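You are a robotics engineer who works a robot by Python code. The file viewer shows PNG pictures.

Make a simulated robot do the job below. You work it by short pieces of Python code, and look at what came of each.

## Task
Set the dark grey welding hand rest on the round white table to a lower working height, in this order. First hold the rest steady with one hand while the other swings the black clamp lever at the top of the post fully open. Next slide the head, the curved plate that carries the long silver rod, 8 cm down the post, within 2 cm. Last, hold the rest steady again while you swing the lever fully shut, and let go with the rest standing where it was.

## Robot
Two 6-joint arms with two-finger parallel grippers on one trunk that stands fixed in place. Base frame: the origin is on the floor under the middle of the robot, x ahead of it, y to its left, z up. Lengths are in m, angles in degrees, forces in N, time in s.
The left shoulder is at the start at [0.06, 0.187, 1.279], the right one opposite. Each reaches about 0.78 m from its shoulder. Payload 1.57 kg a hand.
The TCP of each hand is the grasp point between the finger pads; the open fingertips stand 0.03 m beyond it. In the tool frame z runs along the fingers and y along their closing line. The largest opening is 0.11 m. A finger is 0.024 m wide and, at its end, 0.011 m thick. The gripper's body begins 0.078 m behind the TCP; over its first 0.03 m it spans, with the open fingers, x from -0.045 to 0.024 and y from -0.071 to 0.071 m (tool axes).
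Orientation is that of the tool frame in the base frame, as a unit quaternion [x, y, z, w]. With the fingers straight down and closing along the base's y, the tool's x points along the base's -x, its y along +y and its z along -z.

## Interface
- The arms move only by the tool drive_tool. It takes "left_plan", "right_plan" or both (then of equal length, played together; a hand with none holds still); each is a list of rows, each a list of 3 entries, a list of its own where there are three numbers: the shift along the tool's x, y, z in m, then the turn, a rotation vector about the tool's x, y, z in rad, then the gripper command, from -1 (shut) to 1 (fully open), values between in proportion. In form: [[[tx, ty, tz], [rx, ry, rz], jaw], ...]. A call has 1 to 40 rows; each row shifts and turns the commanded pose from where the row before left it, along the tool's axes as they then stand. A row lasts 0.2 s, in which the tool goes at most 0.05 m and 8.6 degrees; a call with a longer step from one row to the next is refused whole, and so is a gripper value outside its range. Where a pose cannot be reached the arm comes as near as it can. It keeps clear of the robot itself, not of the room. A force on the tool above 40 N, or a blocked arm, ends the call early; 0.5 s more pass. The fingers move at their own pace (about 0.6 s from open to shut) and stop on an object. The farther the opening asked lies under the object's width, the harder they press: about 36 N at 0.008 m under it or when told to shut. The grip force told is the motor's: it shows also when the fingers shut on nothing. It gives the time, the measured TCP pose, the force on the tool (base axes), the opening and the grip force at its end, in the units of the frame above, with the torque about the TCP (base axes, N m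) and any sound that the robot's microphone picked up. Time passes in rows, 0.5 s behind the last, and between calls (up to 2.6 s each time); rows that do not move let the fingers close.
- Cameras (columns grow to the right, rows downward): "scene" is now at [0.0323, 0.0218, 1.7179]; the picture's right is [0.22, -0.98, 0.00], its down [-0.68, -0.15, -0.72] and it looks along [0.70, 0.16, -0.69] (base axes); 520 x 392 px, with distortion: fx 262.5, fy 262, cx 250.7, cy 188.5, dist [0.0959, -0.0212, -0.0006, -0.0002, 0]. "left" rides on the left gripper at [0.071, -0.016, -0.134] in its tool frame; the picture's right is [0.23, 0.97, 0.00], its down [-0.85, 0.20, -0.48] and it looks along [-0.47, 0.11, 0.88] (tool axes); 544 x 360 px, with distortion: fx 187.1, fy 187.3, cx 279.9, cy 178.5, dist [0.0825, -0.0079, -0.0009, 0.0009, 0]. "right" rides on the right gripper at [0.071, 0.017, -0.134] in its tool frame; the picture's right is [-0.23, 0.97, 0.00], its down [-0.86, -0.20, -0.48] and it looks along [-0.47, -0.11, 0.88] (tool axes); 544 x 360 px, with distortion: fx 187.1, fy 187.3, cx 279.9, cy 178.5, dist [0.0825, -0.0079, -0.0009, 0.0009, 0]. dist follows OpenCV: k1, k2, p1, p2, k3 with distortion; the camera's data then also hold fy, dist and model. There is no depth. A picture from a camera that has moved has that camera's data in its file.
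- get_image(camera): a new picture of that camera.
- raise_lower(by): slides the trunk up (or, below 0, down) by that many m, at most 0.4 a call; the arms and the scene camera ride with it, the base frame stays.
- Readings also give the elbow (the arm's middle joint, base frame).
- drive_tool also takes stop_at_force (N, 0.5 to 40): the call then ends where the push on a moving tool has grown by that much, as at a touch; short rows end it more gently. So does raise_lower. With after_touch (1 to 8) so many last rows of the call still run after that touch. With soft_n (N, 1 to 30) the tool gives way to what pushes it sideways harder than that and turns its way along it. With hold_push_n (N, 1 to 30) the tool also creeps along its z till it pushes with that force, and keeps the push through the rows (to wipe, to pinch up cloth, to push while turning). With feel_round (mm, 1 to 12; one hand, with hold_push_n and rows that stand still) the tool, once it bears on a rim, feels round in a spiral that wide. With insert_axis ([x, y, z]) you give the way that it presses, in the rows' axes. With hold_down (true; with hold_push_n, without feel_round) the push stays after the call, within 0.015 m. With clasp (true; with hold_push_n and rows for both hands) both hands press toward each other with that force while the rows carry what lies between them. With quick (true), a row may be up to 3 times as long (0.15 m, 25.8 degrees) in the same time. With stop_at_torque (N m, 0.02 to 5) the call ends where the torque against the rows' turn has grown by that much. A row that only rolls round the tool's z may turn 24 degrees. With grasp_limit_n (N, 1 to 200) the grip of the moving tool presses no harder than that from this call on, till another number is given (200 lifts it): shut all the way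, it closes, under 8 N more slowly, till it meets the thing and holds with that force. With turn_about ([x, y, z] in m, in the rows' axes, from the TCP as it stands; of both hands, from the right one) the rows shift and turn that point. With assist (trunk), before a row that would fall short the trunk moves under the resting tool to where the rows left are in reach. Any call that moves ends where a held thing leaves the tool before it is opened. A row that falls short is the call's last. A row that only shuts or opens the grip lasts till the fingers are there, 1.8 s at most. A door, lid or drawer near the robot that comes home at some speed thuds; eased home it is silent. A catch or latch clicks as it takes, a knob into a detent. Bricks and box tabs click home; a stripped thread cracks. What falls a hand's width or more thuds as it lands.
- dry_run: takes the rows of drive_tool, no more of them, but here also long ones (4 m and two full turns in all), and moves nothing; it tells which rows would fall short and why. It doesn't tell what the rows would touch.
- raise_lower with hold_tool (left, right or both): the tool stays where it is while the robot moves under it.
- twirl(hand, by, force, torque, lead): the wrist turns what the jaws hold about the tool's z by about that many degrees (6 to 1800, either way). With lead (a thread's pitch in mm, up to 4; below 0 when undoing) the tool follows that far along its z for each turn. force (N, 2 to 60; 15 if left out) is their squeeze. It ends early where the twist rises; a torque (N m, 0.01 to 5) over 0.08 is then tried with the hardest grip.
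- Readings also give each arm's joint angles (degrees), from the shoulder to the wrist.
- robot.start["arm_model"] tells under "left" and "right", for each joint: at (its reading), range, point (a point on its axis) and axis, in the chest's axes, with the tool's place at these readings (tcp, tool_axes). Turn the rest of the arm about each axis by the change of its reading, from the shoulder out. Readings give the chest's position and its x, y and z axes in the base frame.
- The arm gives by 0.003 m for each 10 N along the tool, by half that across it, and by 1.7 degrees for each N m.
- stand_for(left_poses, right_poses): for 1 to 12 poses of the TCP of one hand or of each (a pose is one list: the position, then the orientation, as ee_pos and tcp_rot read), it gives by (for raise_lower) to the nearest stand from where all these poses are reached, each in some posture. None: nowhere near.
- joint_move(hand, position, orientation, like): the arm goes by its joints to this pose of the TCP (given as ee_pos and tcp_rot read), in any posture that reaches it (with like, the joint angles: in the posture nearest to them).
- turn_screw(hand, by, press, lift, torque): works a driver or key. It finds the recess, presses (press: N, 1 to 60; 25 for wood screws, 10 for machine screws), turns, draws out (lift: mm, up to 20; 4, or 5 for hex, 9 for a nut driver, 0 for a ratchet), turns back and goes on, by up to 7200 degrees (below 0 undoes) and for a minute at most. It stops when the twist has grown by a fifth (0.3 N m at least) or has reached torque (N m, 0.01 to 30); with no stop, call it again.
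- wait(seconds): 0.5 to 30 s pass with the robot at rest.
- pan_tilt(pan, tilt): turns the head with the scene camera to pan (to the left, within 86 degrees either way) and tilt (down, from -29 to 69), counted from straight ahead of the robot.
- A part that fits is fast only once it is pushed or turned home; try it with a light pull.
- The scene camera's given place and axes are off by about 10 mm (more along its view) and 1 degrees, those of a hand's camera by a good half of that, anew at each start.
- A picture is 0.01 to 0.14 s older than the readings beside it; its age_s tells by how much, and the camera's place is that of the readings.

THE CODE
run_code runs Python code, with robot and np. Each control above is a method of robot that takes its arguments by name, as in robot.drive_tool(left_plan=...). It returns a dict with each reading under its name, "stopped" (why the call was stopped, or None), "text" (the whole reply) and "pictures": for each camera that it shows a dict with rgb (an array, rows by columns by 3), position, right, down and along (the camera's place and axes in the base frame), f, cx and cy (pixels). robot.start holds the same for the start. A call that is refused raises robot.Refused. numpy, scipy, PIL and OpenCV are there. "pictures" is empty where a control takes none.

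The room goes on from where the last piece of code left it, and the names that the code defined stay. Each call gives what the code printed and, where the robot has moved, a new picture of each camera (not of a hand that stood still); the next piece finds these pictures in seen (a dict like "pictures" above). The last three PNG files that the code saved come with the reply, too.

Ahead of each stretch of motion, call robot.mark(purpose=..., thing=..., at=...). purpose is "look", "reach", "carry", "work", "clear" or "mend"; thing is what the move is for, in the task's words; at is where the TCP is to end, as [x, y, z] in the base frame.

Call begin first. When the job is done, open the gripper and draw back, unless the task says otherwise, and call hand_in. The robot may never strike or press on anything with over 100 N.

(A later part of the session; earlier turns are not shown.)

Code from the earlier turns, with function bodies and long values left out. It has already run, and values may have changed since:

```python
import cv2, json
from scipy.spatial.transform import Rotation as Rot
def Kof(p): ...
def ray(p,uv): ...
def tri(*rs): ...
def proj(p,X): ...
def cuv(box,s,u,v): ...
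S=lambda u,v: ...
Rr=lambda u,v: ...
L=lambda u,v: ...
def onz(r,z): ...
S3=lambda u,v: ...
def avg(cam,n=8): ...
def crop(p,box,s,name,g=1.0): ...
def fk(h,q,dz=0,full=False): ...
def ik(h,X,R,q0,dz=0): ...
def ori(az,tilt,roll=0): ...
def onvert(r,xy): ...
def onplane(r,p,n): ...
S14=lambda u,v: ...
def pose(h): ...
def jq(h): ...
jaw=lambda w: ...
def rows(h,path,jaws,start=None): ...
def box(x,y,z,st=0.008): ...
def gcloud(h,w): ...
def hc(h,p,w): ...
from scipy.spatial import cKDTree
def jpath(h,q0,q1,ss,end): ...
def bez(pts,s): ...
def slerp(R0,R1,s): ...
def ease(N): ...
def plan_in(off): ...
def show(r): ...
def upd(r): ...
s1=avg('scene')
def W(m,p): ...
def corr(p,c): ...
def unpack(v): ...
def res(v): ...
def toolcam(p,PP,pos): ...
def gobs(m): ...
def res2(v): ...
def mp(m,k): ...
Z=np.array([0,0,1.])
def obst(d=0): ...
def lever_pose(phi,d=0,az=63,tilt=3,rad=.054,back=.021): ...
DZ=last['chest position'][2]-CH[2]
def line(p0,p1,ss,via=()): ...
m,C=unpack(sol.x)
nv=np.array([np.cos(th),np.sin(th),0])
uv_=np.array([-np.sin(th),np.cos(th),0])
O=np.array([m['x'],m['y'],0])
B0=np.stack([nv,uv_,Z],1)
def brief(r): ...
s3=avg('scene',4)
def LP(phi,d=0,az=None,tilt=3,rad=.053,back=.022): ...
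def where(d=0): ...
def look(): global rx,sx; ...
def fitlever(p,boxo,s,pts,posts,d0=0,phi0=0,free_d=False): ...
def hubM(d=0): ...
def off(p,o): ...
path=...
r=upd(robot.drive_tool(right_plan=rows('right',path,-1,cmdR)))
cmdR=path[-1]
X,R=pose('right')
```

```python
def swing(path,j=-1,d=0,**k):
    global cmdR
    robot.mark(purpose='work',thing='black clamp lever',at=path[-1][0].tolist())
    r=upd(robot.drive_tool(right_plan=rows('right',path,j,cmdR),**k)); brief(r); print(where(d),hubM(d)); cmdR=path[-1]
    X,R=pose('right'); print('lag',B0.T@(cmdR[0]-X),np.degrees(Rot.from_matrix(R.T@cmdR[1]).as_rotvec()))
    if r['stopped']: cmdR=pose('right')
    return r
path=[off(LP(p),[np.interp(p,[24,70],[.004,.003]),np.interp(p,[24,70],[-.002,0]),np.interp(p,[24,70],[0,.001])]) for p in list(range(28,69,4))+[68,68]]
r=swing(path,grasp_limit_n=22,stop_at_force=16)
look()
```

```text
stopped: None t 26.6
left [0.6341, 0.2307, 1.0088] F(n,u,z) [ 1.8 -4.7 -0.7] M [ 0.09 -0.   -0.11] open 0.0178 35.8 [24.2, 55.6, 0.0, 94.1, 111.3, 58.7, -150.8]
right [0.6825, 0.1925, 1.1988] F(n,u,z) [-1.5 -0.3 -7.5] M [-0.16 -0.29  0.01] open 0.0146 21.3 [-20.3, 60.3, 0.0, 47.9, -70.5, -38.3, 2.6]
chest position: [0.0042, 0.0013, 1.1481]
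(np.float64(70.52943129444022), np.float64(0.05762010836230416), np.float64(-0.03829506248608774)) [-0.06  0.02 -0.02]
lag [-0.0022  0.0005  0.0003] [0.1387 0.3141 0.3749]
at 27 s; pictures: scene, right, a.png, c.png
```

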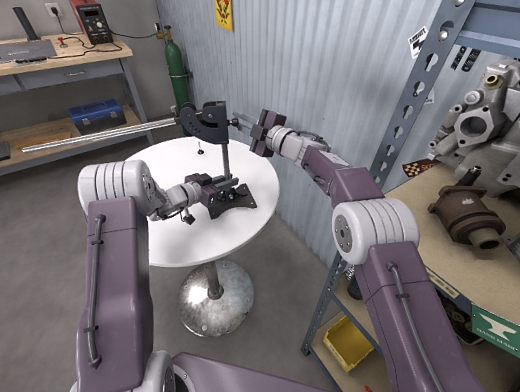

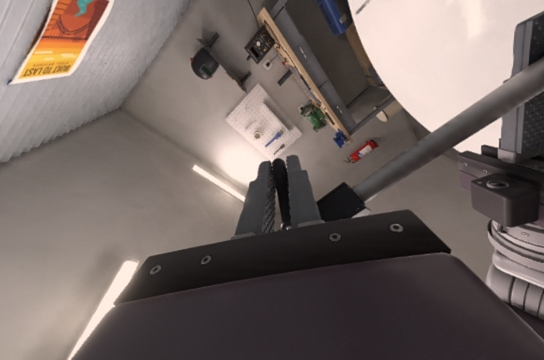

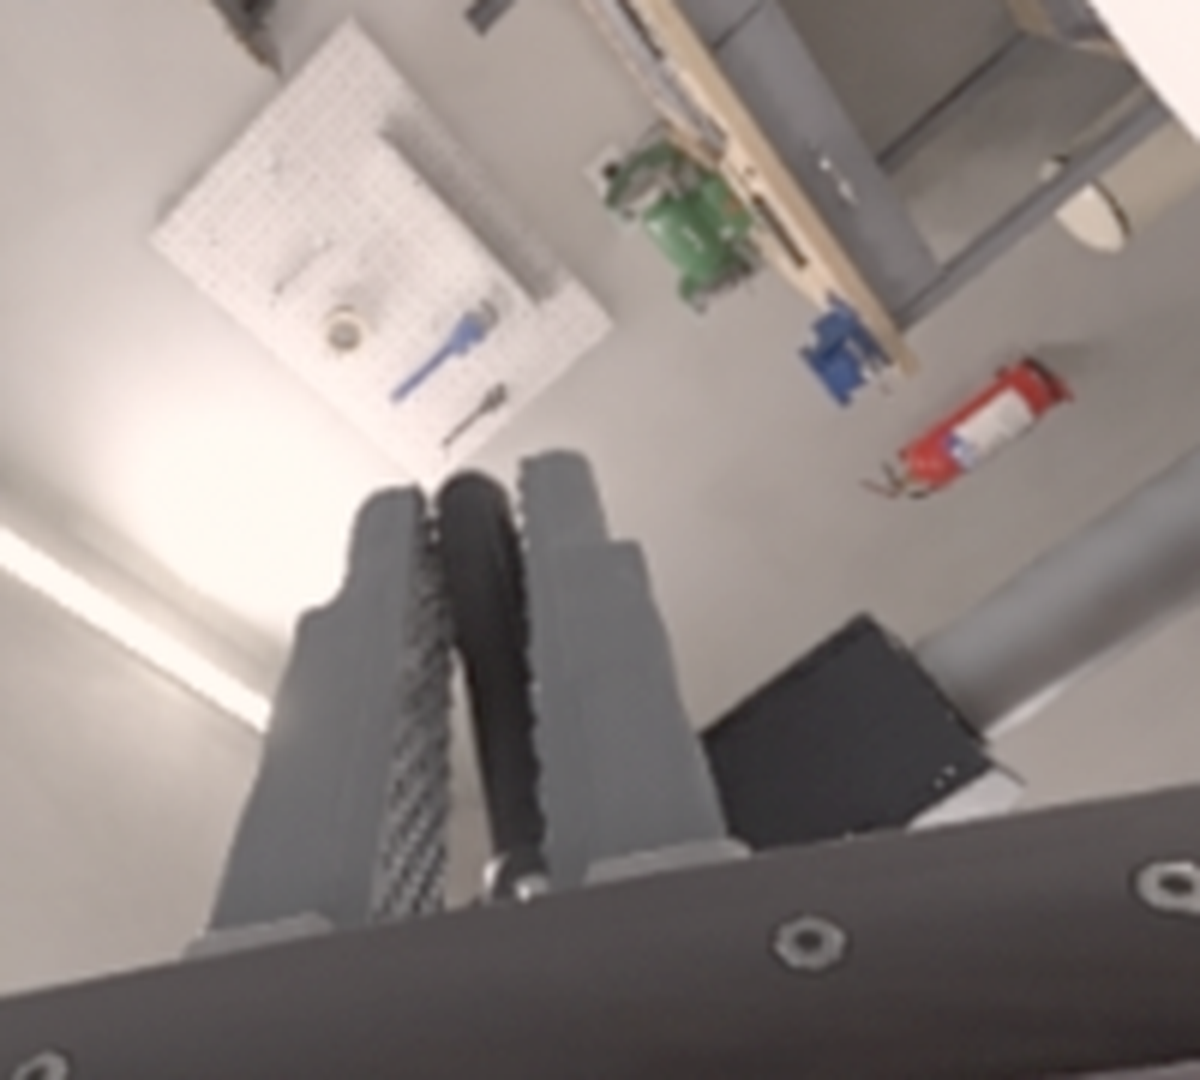

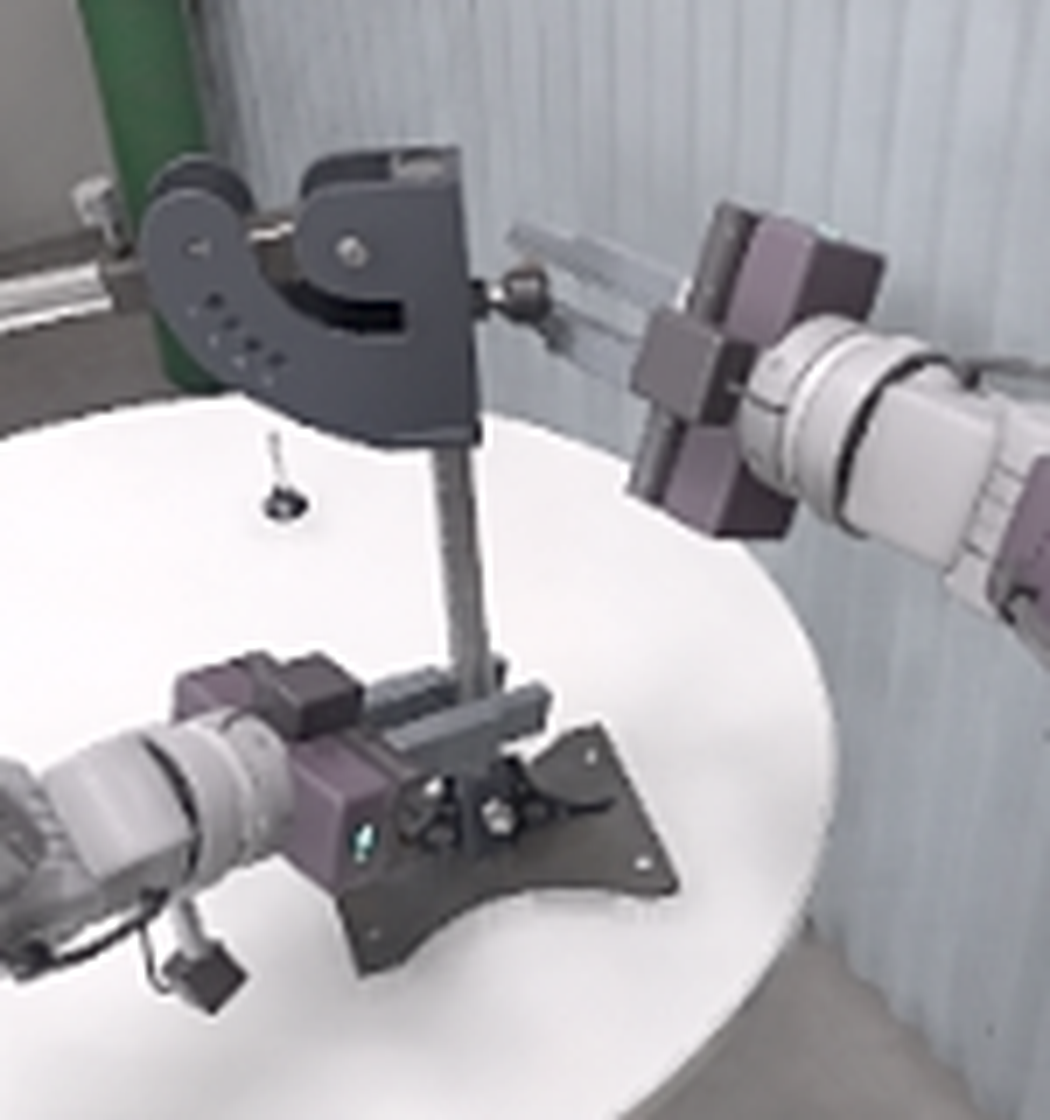

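```python
path=[off(LP(p),[.002,0,.0005]) for p in list(range(72,99,4))+[98,98,98]]
print(robot.dry_run(right_plan=rows('right',path,-1,cmdR))['text'])
r=swing(path,stop_at_force=14)
look()
```

```text
every row is in reach
stopped: None t 28.8
left [0.6344, 0.2335, 1.0087] F(n,u,z) [ 0.5 -2.8  0.4] M [-0.06 -0.15 -0.02] open 0.0178 35.5 [24.3, 55.7, 0.0, 94.2, 111.4, 59.0, -150.8]
right [0.684, 0.1948, 1.2258] F(n,u,z) [-1.   1.6 -9.5] M [ 0.09 -0.28  0.07] open 0.0142 22.8 [-20.6, 59.2, 0.0, 44.6, -74.6, -36.3, -36.4]
chest position: [0.0042, 0.0015, 1.1481]
(np.float64(98.04828122501716), np.float64(0.057112703030493144), np.float64(-0.03665867118612507)) [0.2  0.09 0.12]
lag [-0.0022 -0.001   0.0001] [-0.6554  0.2642 -0.0214]
at 29 s; pictures: scene, right, a.png, c.png
```

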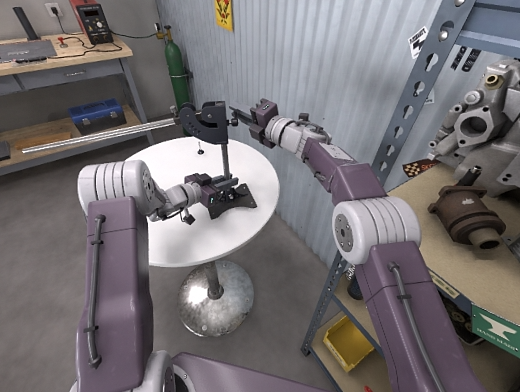

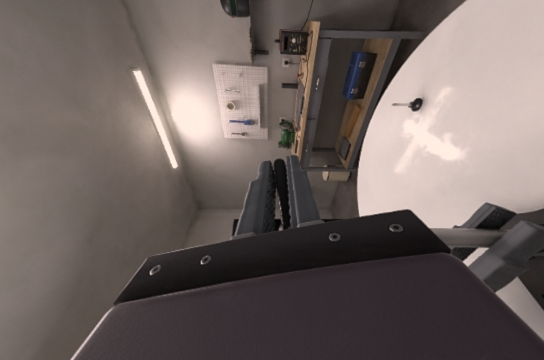

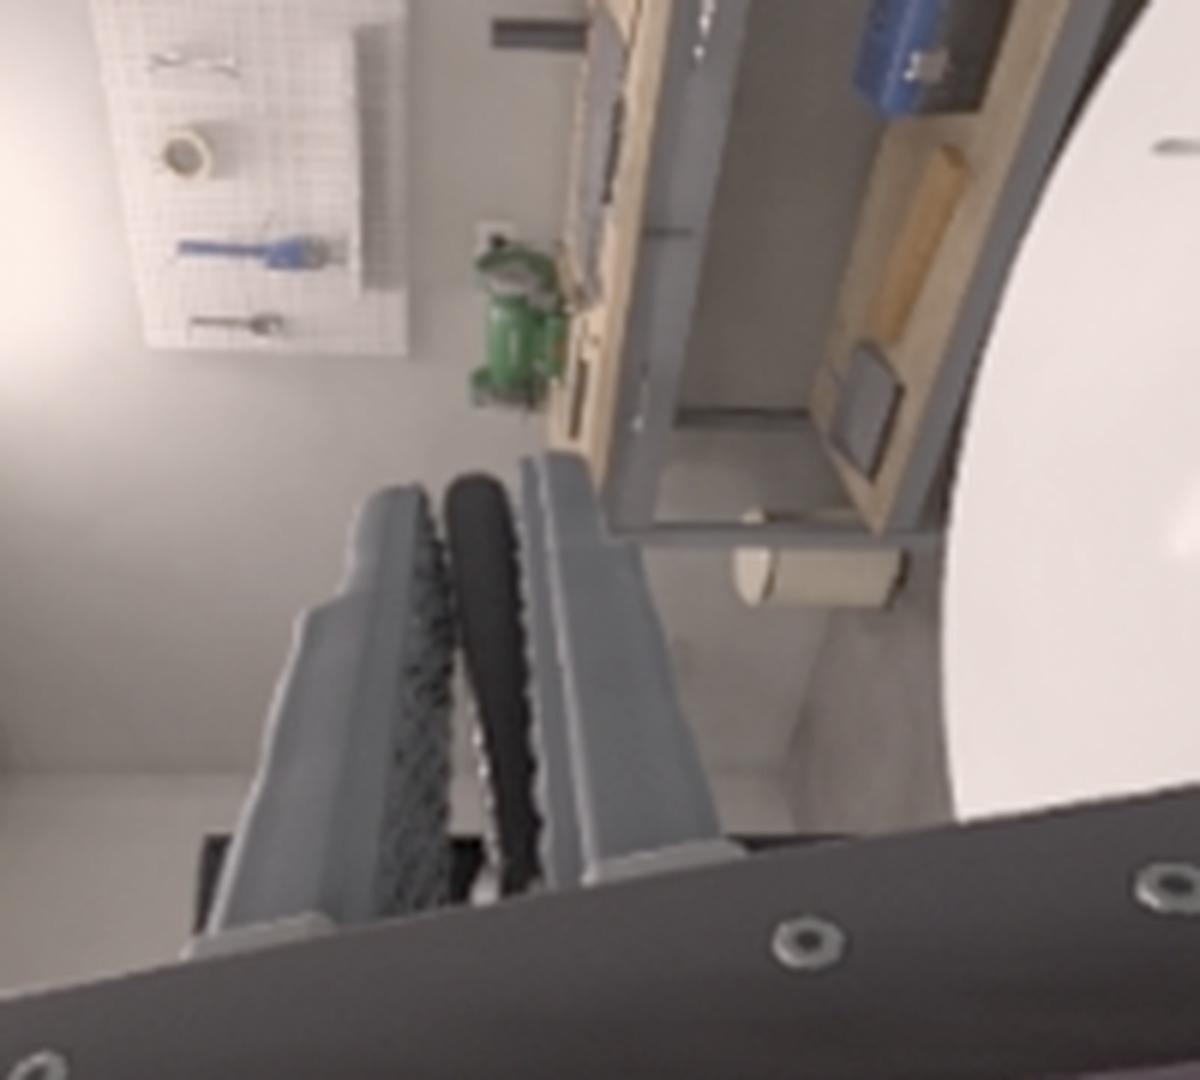

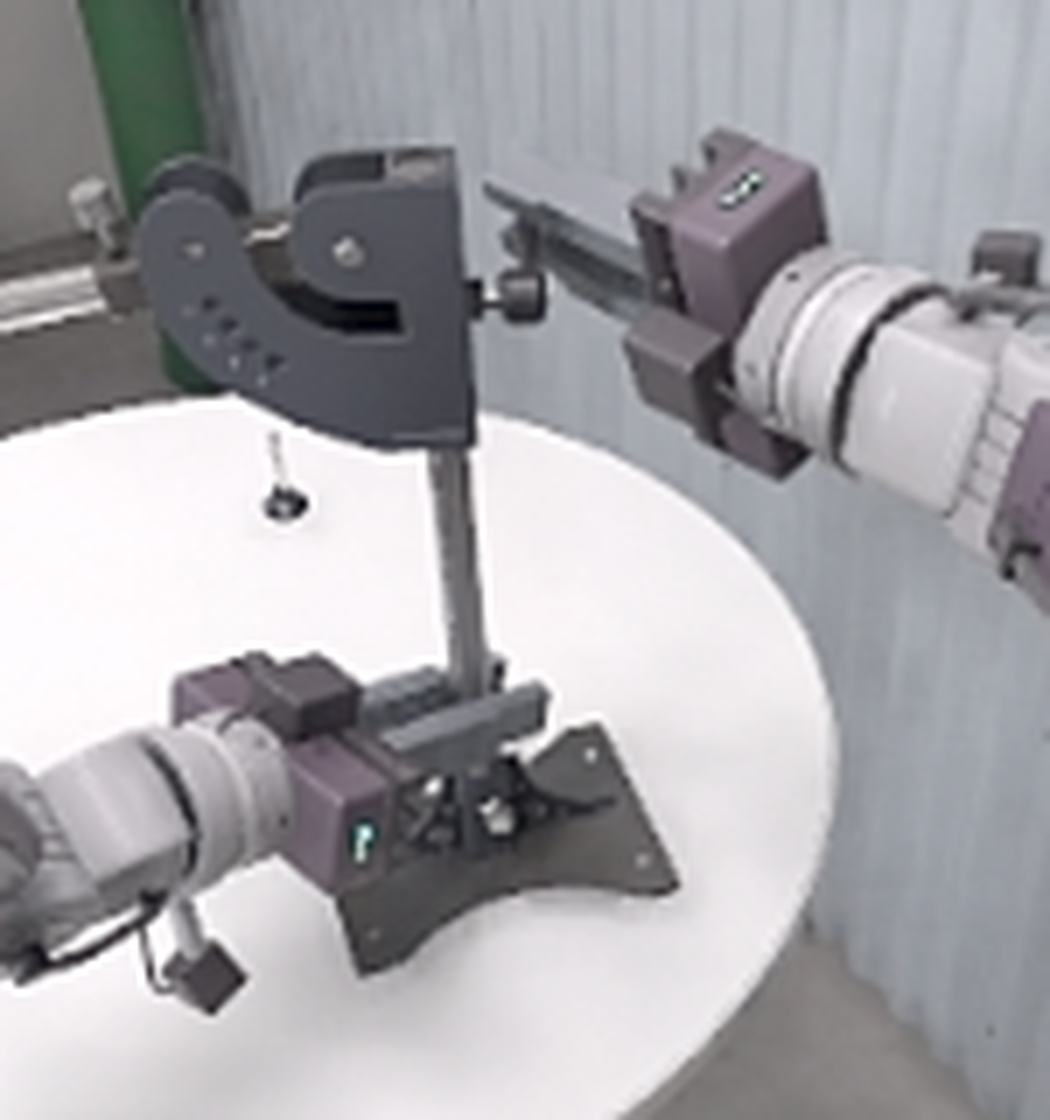

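```python
T0=cKDTree(obst()); T1=cKDTree(obst(.08))
q=jq('right')
for p in range(100,200,10):
    pp=off(LP(p),[.002,0,0]); q,e=ik('right',*pp,q,DZ); print(p,q.round(),round(e,2),round(T0.query(hc('right',pp,.012))[0].min(),4))
path=[off(LP(p),[.001,0,0]) for p in list(range(102,131,4))+[130,130,130]]
print(robot.dry_run(right_plan=rows('right',path,-1,cmdR))['text'])
r=swing(path,stop_at_force=14)
look()
```

```text
100 [-21.  60.  43. -77. -35. -37.] 0.0 0.0271
110 [-21.  58.  44. -77. -35. -50.] 0.0 0.0225
120 [-21.  57.  46. -78. -35. -61.] 0.0 0.0183
130 [-21.  55.  48. -77. -35. -72.] 0.0 0.0142
140 [-21.  52.  52. -76. -35. -82.] 0.0 0.01
150 [-21.  50.  55. -74. -36. -92.] 0.0 0.0059
160 [ -21.   47.   59.  -72.  -36. -101.] 0.0 0.003
170 [ -21.   44.   64.  -69.  -36. -111.] 0.0 0.0039
180 [ -21.   42.   68.  -67.  -37. -120.] 0.0 0.0044
190 [ -21.   40.   72.  -64.  -38. -130.] 0.0 0.0045
every row is in reach
stopped: stopped in row 11 (right hand): the held thing left the tool; the commanded pose is now the measured one t 31.5
left [0.6337, 0.2345, 1.0083] F(n,u,z) [ 1.8 -0.5 -2.1] M [0.31 0.13 0.06] open 0.0178 36.1 [24.2, 55.3, 0.0, 94.3, 111.2, 58.0, -150.5]
right [0.6706, 0.1898, 1.2536] F(n,u,z) [-1.   0.3  0.6] M [ 0.01 -0.01  0.02] open 0.0 28.1 [-20.7, 53.3, 0.0, 49.8, -76.4, -35.7, -72.6]
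chest position: [0.0032, 0.0018, 1.1491]
stopped in row 11 (right hand): the held thing left the tool; the commanded pose is now the measured one
(np.float64(130.06620726244063), np.float64(0.055309952740328225), np.float64(-0.03798701801127836)) [-0.01 -0.06  0.01]
lag [-0.0008  0.0003 -0.0015] [-0.2813  0.1414 -0.0548]
at 32 s; pictures: scene, right, a.png, c.png
```

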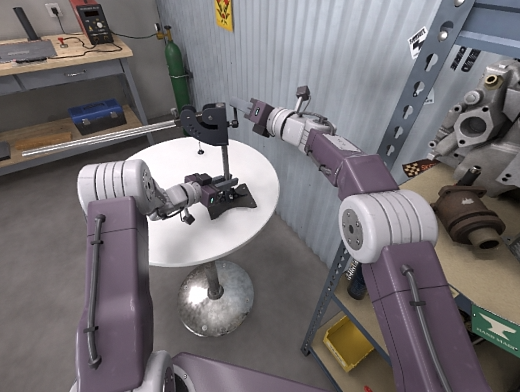

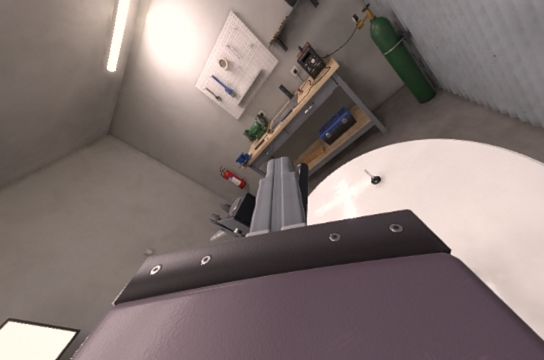

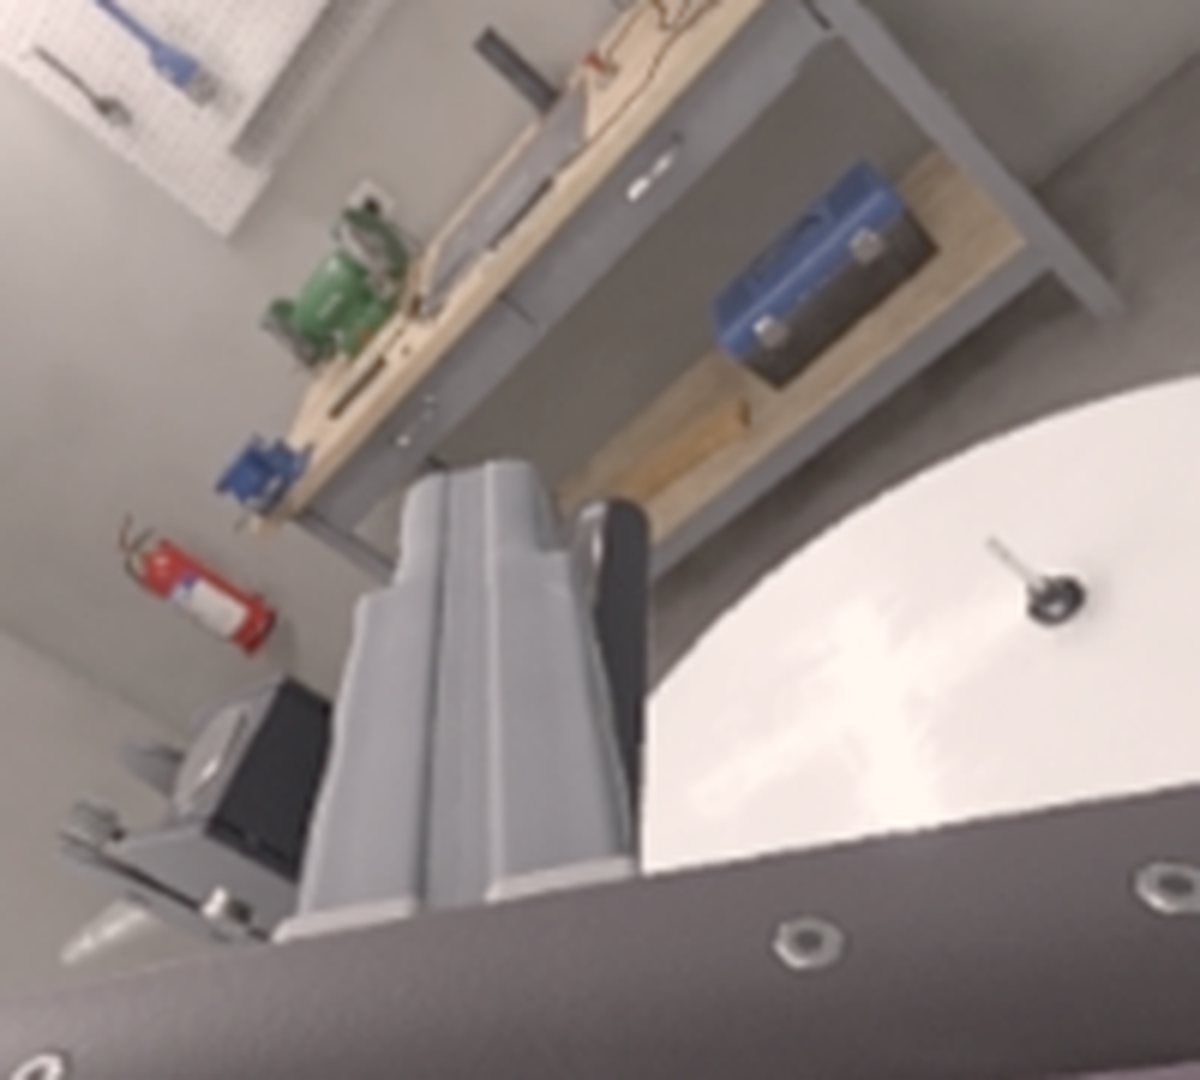

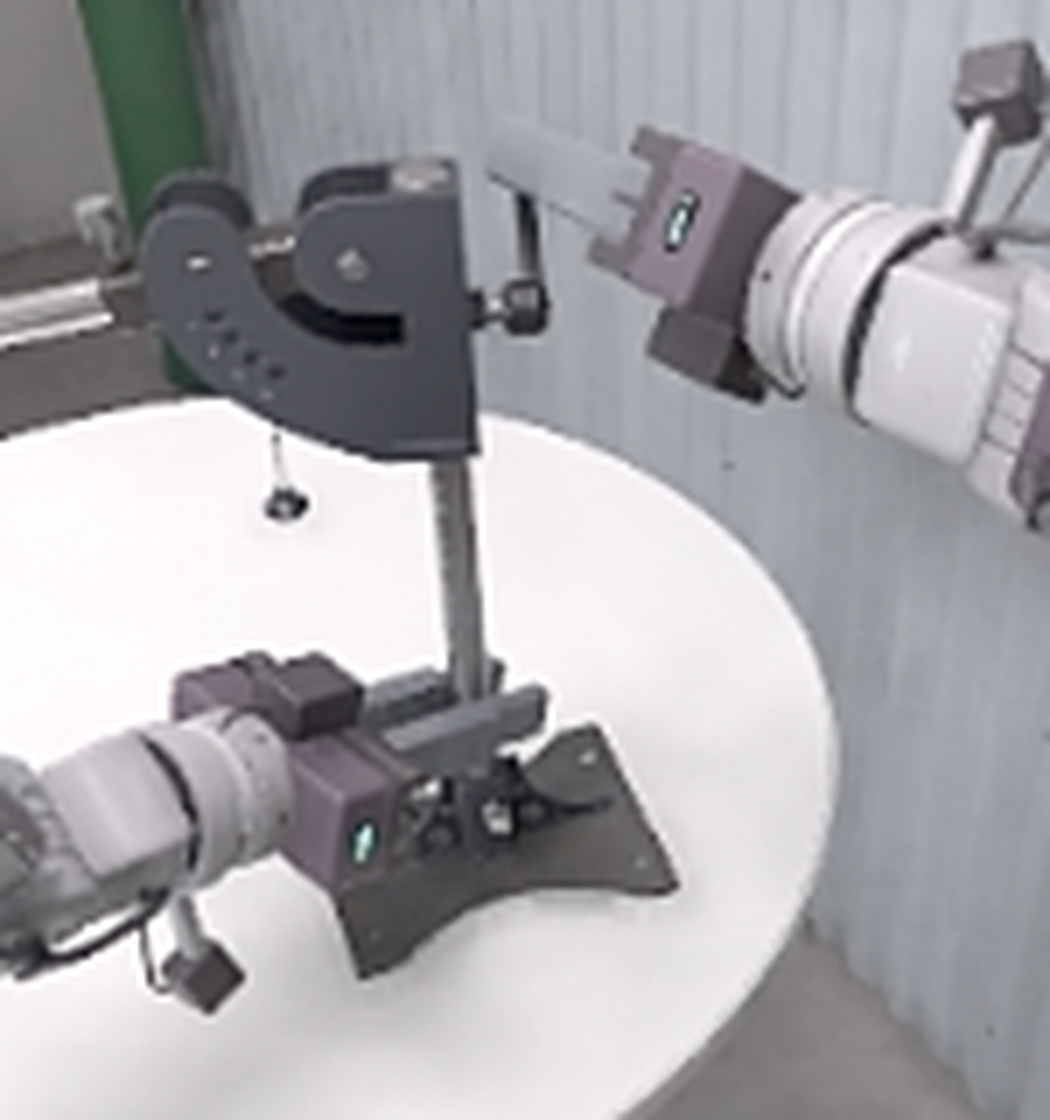

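```python
s_prev=sx; look()
def track(a,b,c,hw=6,sr=45):
    ga=cv2.cvtColor(a['rgb'],cv2.COLOR_RGB2GRAY).astype(np.float32); gb=cv2.cvtColor(b['rgb'],cv2.COLOR_RGB2GRAY).astype(np.float32)
    t=cv2.resize(cv2.getRectSubPix(ga,(2*hw+1,)*2,c),None,fx=6,fy=6,interpolation=cv2.INTER_CUBIC); s=cv2.resize(cv2.getRectSubPix(gb,(2*(hw+sr)+1,)*2,c),None,fx=6,fy=6,interpolation=cv2.INTER_CUBIC)
    _,v,_,l=cv2.minMaxLoc(cv2.matchTemplate(s,t,cv2.TM_CCOEFF_NORMED)); return (c[0]+l[0]/6-sr,c[1]+l[1]/6-sr),v
def headpos(s):
    c=cuv((170,90),9,359,238); uv,v=track(s1,s,c,12)
    f=lambda s_,uv: B0.T@(onplane(ray(corr(s_,C['scene']),uv),O-nv*.017,nv)-O)
    return (f(s,uv)-f(s1,c)).round(4),round(v,2)
print(headpos(s3),headpos(s_prev),headpos(seen['scene']),headpos(sx))
cam=corr(rx,C['right'])
tip=B0.T@(onplane(ray(cam,cuv((200,80),6,610,515)),O-uv_*m['ut'],uv_)-O); print(tip)
print('ft',B0.T@(onplane(ray(cam,cuv((200,80),6,288,680)),O-uv_*m['b'],uv_)-O),'nt',B0.T@(onplane(ray(cam,cuv((200,80),6,207,826)),O-uv_*m['b'],uv_)-O))
def overlay(p,camn,box_,s,name,d,phis,g=.6,sh=(0,0,0)):
    crop(p,box_,s,name,g); im=cv2.imread(name); cam=corr(p,C[camn])
    px=lambda q:tuple(int(v) for v in (proj(cam,W(m,np.array(q)-[0,0,d]+sh))[0]-box_[:2]+.5)*s)
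    for k in ('nb','fb','nt','ft','piv','hole','hub'): cv2.circle(im,px(mp(m,k)),4,(0,0,255),-1)
    for ph in phis:
        a=np.radians(ph); q=px((.0656*np.sin(a),-m['ut'],m['zl']-.0656*np.cos(a))); cv2.line(im,px((0,-m['ut'],m['zl'])),q,(0,255,0),1); cv2.putText(im,str(ph),q,0,.5,(0,255,255))
    cv2.imwrite(name,im)
overlay(rx,'right',(200,130,340,260),8,'a.png',.005,[100,110,120,130])
overlay(sx,'scene',(175,85,265,160),13,'c.png',.005,[100,120])
```

```text
(array([-0.    ,  0.0003,  0.0001]), 0.98) (array([-0.    , -0.0001, -0.0046]), 0.96) (array([-0.    , -0.0001, -0.0046]), 0.95) (array([-0.    , -0.0001, -0.0046]), 0.95)
[ 0.0612 -0.0378  1.2356]
ft [ 0.0148 -0.0129  1.2647] nt [-0.011  -0.0129  1.2651]
at 32 s; pictures: a.png, c.png
```

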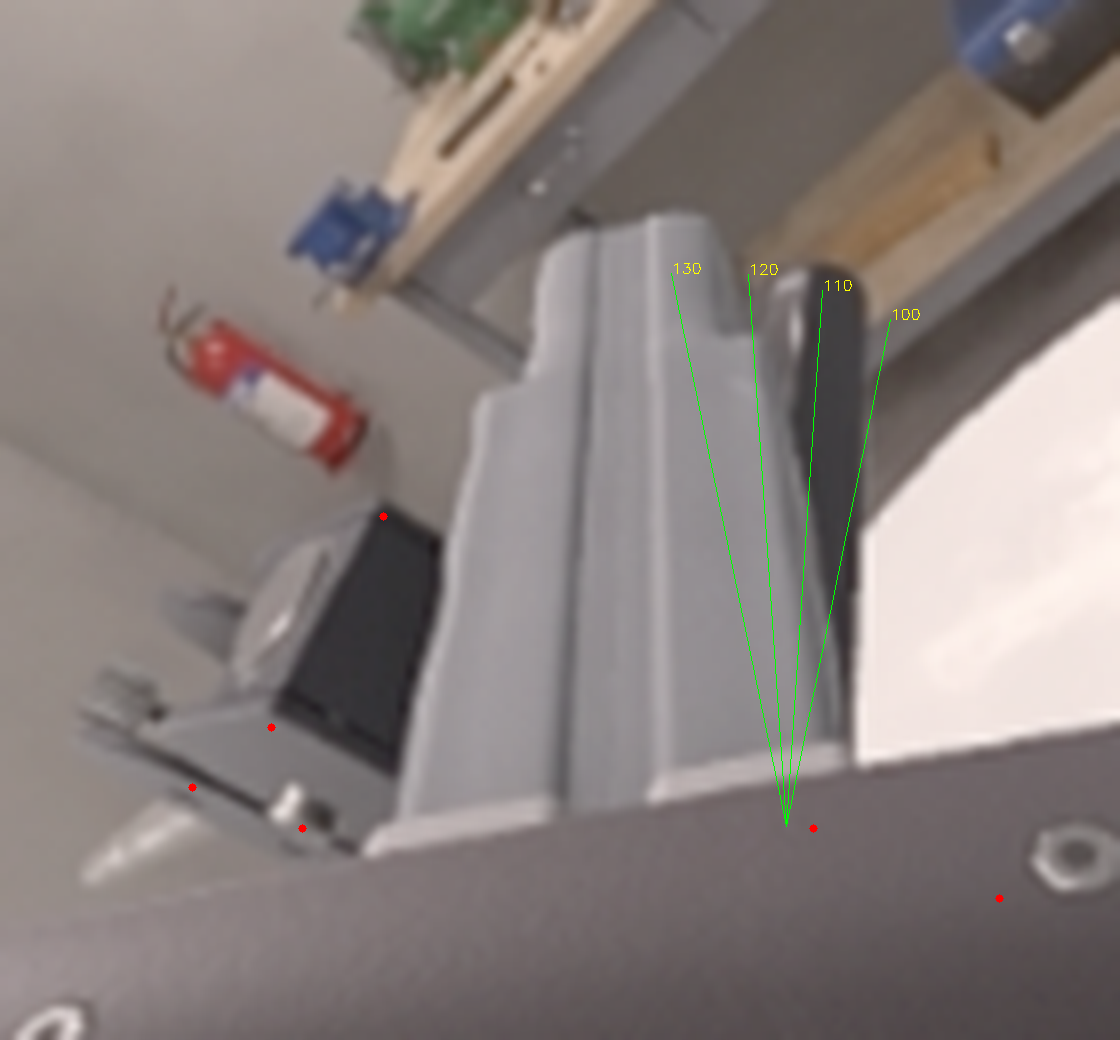

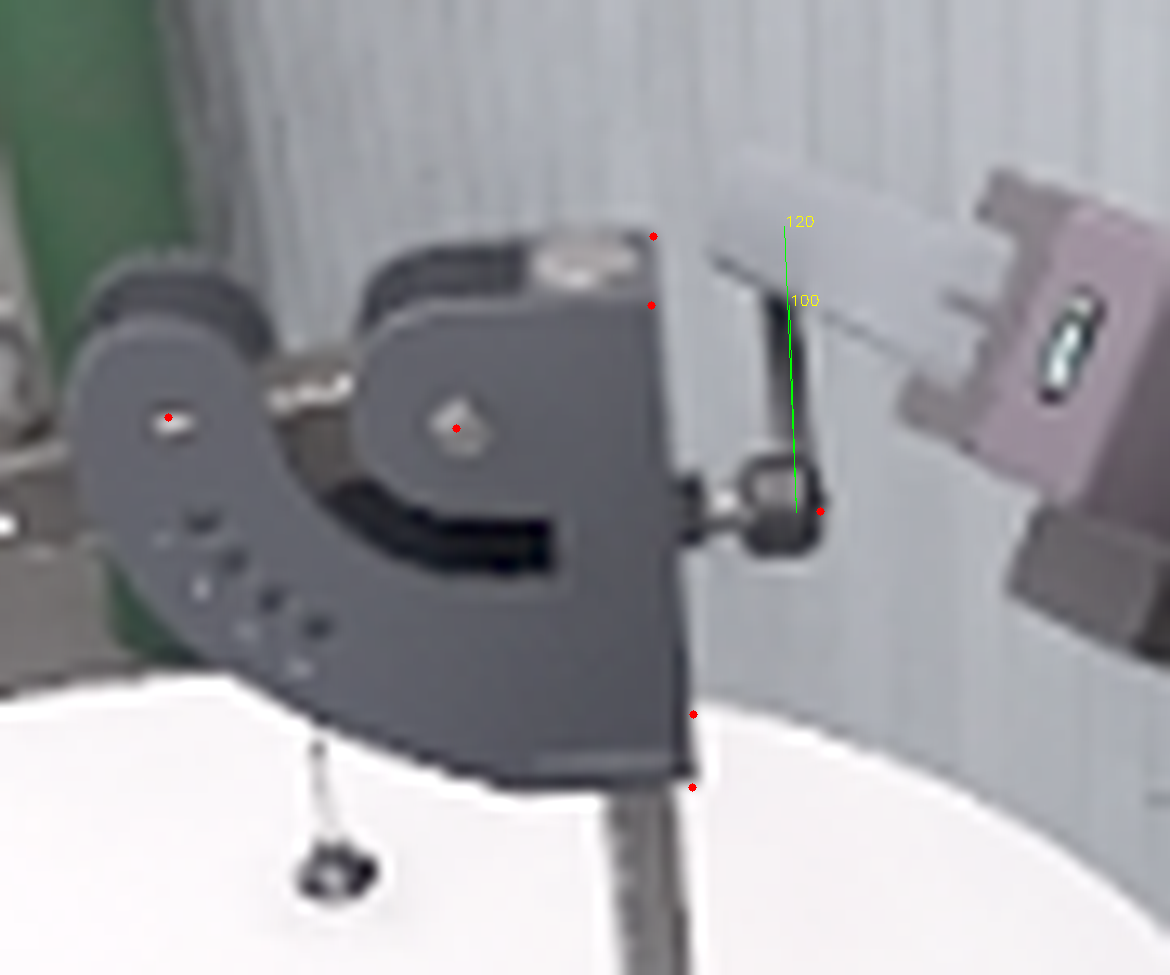

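```python
D=.0046; SH=np.array([.002,0,0])
def levcloud(phi,d):
    a=np.radians(phi); c=box((-.007,.007),(-.0045,.0045),(0,.068),.002)
    c=np.stack([c[:,0]*np.cos(a)+c[:,2]*np.sin(a),c[:,1]-m['ut'],c[:,0]*np.sin(a)-c[:,2]*np.cos(a)+m['zl']-d],1)
    return (np.vstack([c,box((-.009,.009),(-.043,-.013),(m['zl']-d-.009,m['zl']-d+.009),.003)])+SH)@B0.T+O
def gcloud(h,w):
    s=-1 if h=='left' else 1
    c=box((-.04,.04),(-.04,.04),(-.28,-.14),.01); c=c[np.hypot(c[:,0],c[:,1])<.0425]
    f=np.vstack([box((-.012,.012),(w/2,w/2+.011),(-.005,.03),.003),box((-.012,.012),(w/2,w/2+.017),(-.078,-.005),.004)])
    return np.vstack([f,f*[1,-1,1],box((-.028,.028),(-.071,.071),(-.14,-.078)),box((-.045,-.02),(-.022,.022),(-.12,-.078)),c,box((.05,.092),(s*.016-.02,s*.016+.02),(-.165,-.125))])
TLv=cKDTree(levcloud(110.5,D)); Th=cKDTree(obst(D)+B0@SH)
tgt=off(LP(110.5,D,back=.012,rad=.05),SH); cur=pose('right')
seq=[(0,.010,0),(0,.022,0),(.15,.030,.012),(.5,.034,.028),(.85,.035,.028),(1,.030,.028),(1,.019,.028),(1,.008,.028),(1,0,.028)]
path=[(cur[0]+(tgt[0]-cur[0])*s-uv_*o,slerp(cur[1],tgt[1],s)) for s,o,w in seq]
print(TLv.query(hc('right',cur,0))[0].min())
for p,(s,o,w) in zip(path,seq): print(round(TLv.query(hc('right',p,w))[0].min(),4),round(Th.query(hc('right',p,w))[0].min(),4))
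for ph in range(110,181,10): print(ph,round(Th.query(hc('right',off(LP(ph,D,back=.012,rad=.05),SH),.015))[0].min(),4))
print(robot.dry_run(right_plan=rows('right',path,[jaw(w) for _,_,w in seq]))['text'])
```

```text
0.0007604715789635544
0.0015 0.0278
0.01 0.037
0.0129 0.0392
0.0097 0.0383
0.005 0.042
0.0003 0.0395
0.0001 0.031
0.0022 0.0226
0.0057 0.0147
110 0.0182
120 0.0156
130 0.0127
140 0.0088
150 0.0048
160 0.0011
170 0.0008
180 0.0007
every row is in reach
at 32 s; pictures: scene
```

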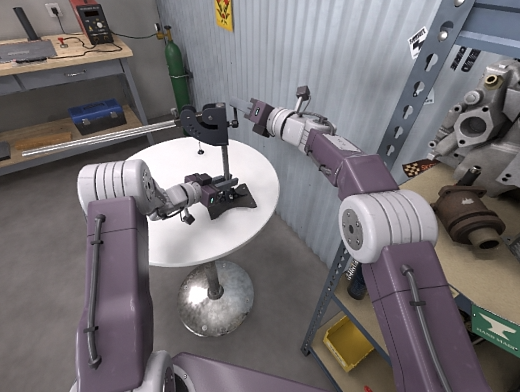

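```python
def outdir(p):
    y=p[1][:,1]; v=-uv_+y*(y@uv_); return v/abs(v@uv_)
od=outdir(tgt); A=cur[0]-uv_*.024; Bp=tgt[0]+od*.031
pts=[(cur[0]-uv_*.009+Z*.001,0,0),(cur[0]-uv_*.02,.05,0),(A*.75+Bp*.25-uv_*.003,.3,.014),(A*.4+Bp*.6-uv_*.004,.6,.03),(Bp*.9+A*.1-uv_*.002,.85,.03),(tgt[0]+od*.027,1,.03),(tgt[0]+od*.017,1,.03),(tgt[0]+od*.007,1,.03),(tgt[0],1,.03)]
path=[(x,slerp(cur[1],tgt[1],s)) for x,s,w in pts]
cl=[round(TLv.query(hc('right',p,w))[0].min(),4) for p,(_,_,w) in zip(path,pts)]; print(cl)
rr=rows('right',path,[jaw(w) for _,_,w in pts]); print(max(np.degrees(np.linalg.norm(a[1])) for a in rr))
if min(cl[1:])>.003:
    robot.mark(purpose='mend',thing='black clamp lever',at=tgt[0].tolist())
    r=upd(robot.drive_tool(right_plan=rr)); brief(r); cmdR=tgt
    look(); print(headpos(sx)); overlay(rx,'right',(200,110,340,240),8,'a.png',D,[100,110,120],sh=SH)
```

```text
[np.float64(0.0016), np.float64(0.0087), np.float64(0.0129), np.float64(0.0152), np.float64(0.013), np.float64(0.0105), np.float64(0.0068), np.float64(0.0067), np.float64(0.0067)]
6.297587042381585
stopped: None t 33.8
left [0.6337, 0.2345, 1.0083] F(n,u,z) [2.9 0.6 1.7] M [ 0.11  0.27 -0.04] open 0.0178 36.3 [24.1, 55.2, 0.0, 94.5, 111.5, 57.8, -150.6]
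right [0.6817, 0.2006, 1.2309] F(n,u,z) [ 0.6 -0.3  0. ] M [ 0.   -0.03  0.01] open 0.03 0.1 [-21.3, 59.6, 0.0, 42.6, -77.3, -34.6, -50.3]
chest position: [0.0029, 0.002, 1.1491]
(array([-0.    , -0.0001, -0.0051]), 0.96)
at 34 s; pictures: scene, right, c.png, a.png
```

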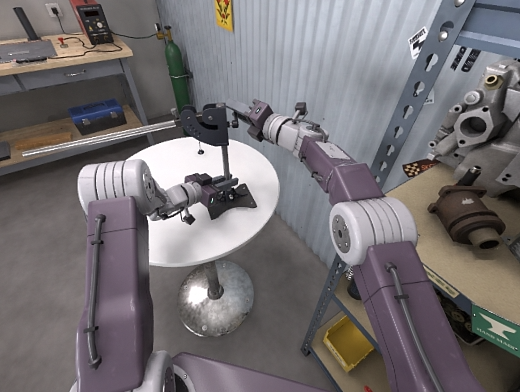

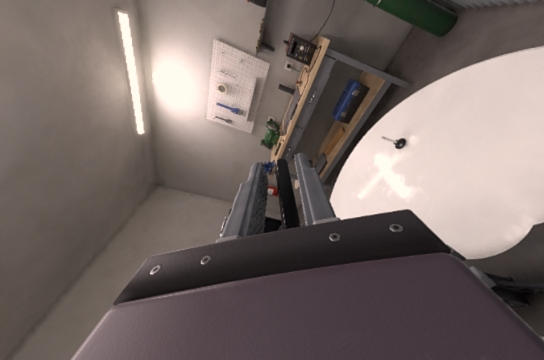

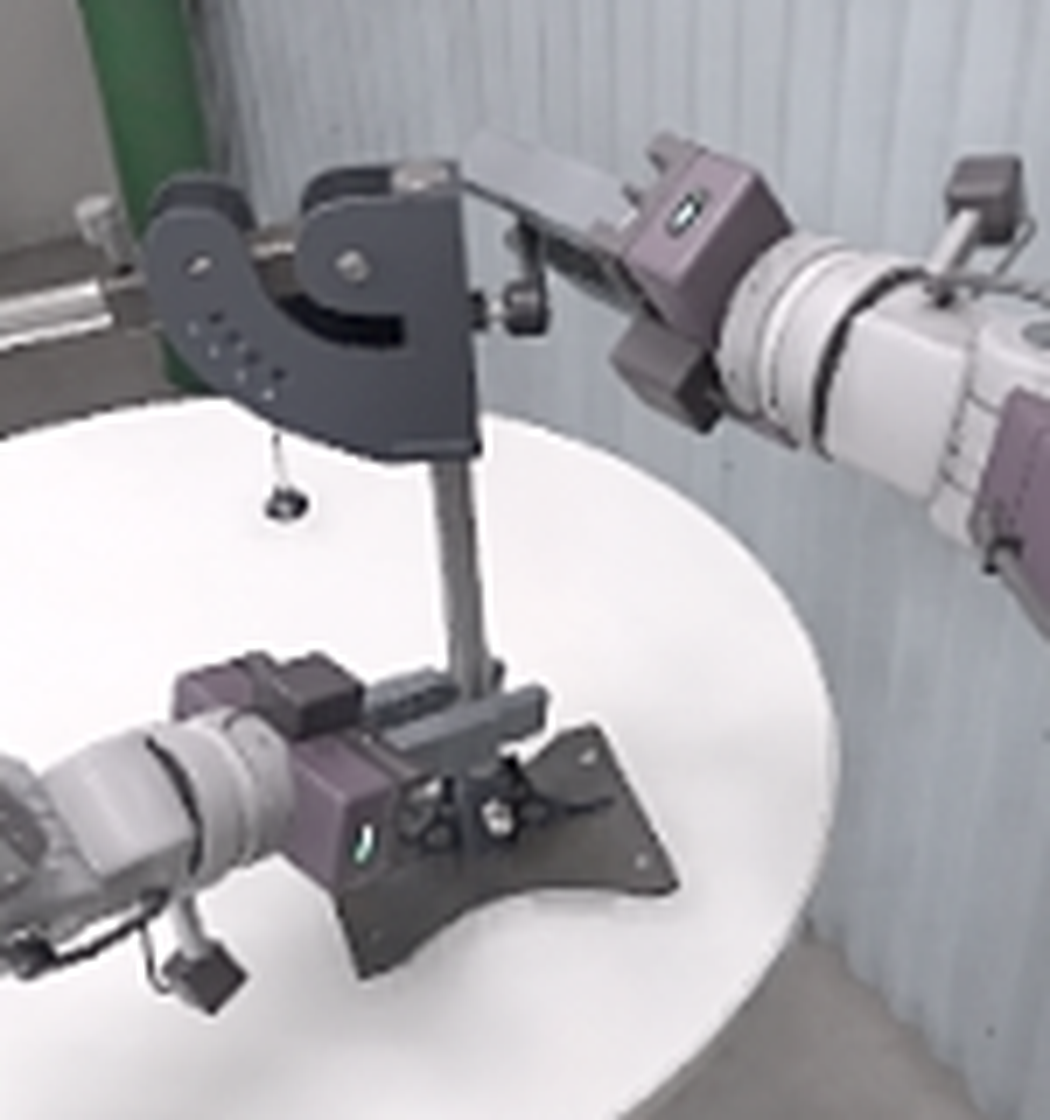

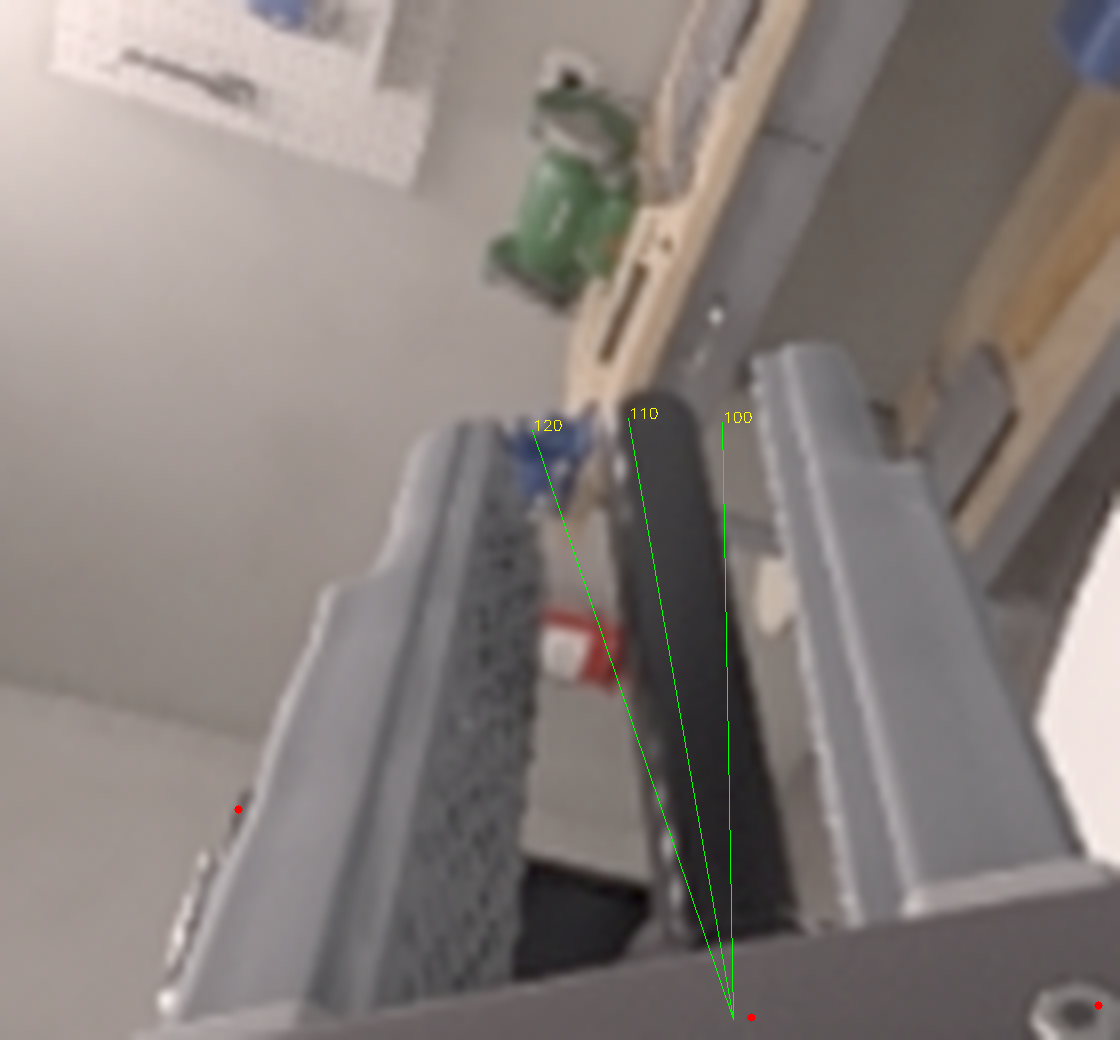

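```python
D=.005
LQ=lambda p,d=None,**k: off(LP(p,D if d is None else d,back=.012,rad=.05,**k),SH)
path=[LQ(p) for p in [110.5,111,113]+list(np.arange(115,136,2.5))+[135,135]]
r=swing(path,j=jaw(.019),d=D,stop_at_force=6)
look(); print(headpos(sx)); overlay(rx,'right',(200,110,340,240),8,'a.png',D,[100,110,120,130,140],sh=SH)
```

```text
stopped: stopped in row 6 (right hand): the force on the tool changed by as much as was asked; the commanded pose now lies on the row's line, as far along as the tool got t 35.9
left [0.6336, 0.2344, 1.0083] F(n,u,z) [ 0.7  1.6 -2.1] M [0.02 0.09 0.04] open 0.0178 35.9 [24.2, 55.1, 0.0, 94.7, 111.4, 58.0, -150.7]
right [0.6822, 0.2008, 1.2312] F(n,u,z) [ 1.2 -2.  -2.8] M [-0.04  0.06 -0.06] open 0.0195 1.5 [-21.5, 58.6, 0.0, 43.8, -77.1, -34.3, -55.5]
chest position: [0.0031, 0.0013, 1.1486]
stopped in row 6 (right hand): the force on the tool changed by as much as was asked; the commanded pose now lies on the row's line, as far along as the tool got
(np.float64(107.72408090968428), np.float64(0.059339377969691603), np.float64(-0.030572620596021574)) [ 0.02  0.2  -0.13]
lag [-0.0115 -0.0009  0.0167] [  0.3017   0.1413 -20.6133]
(array([-0.    , -0.0006, -0.0056]), 0.95)
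at 36 s; pictures: scene, right, c.png, a.png
```

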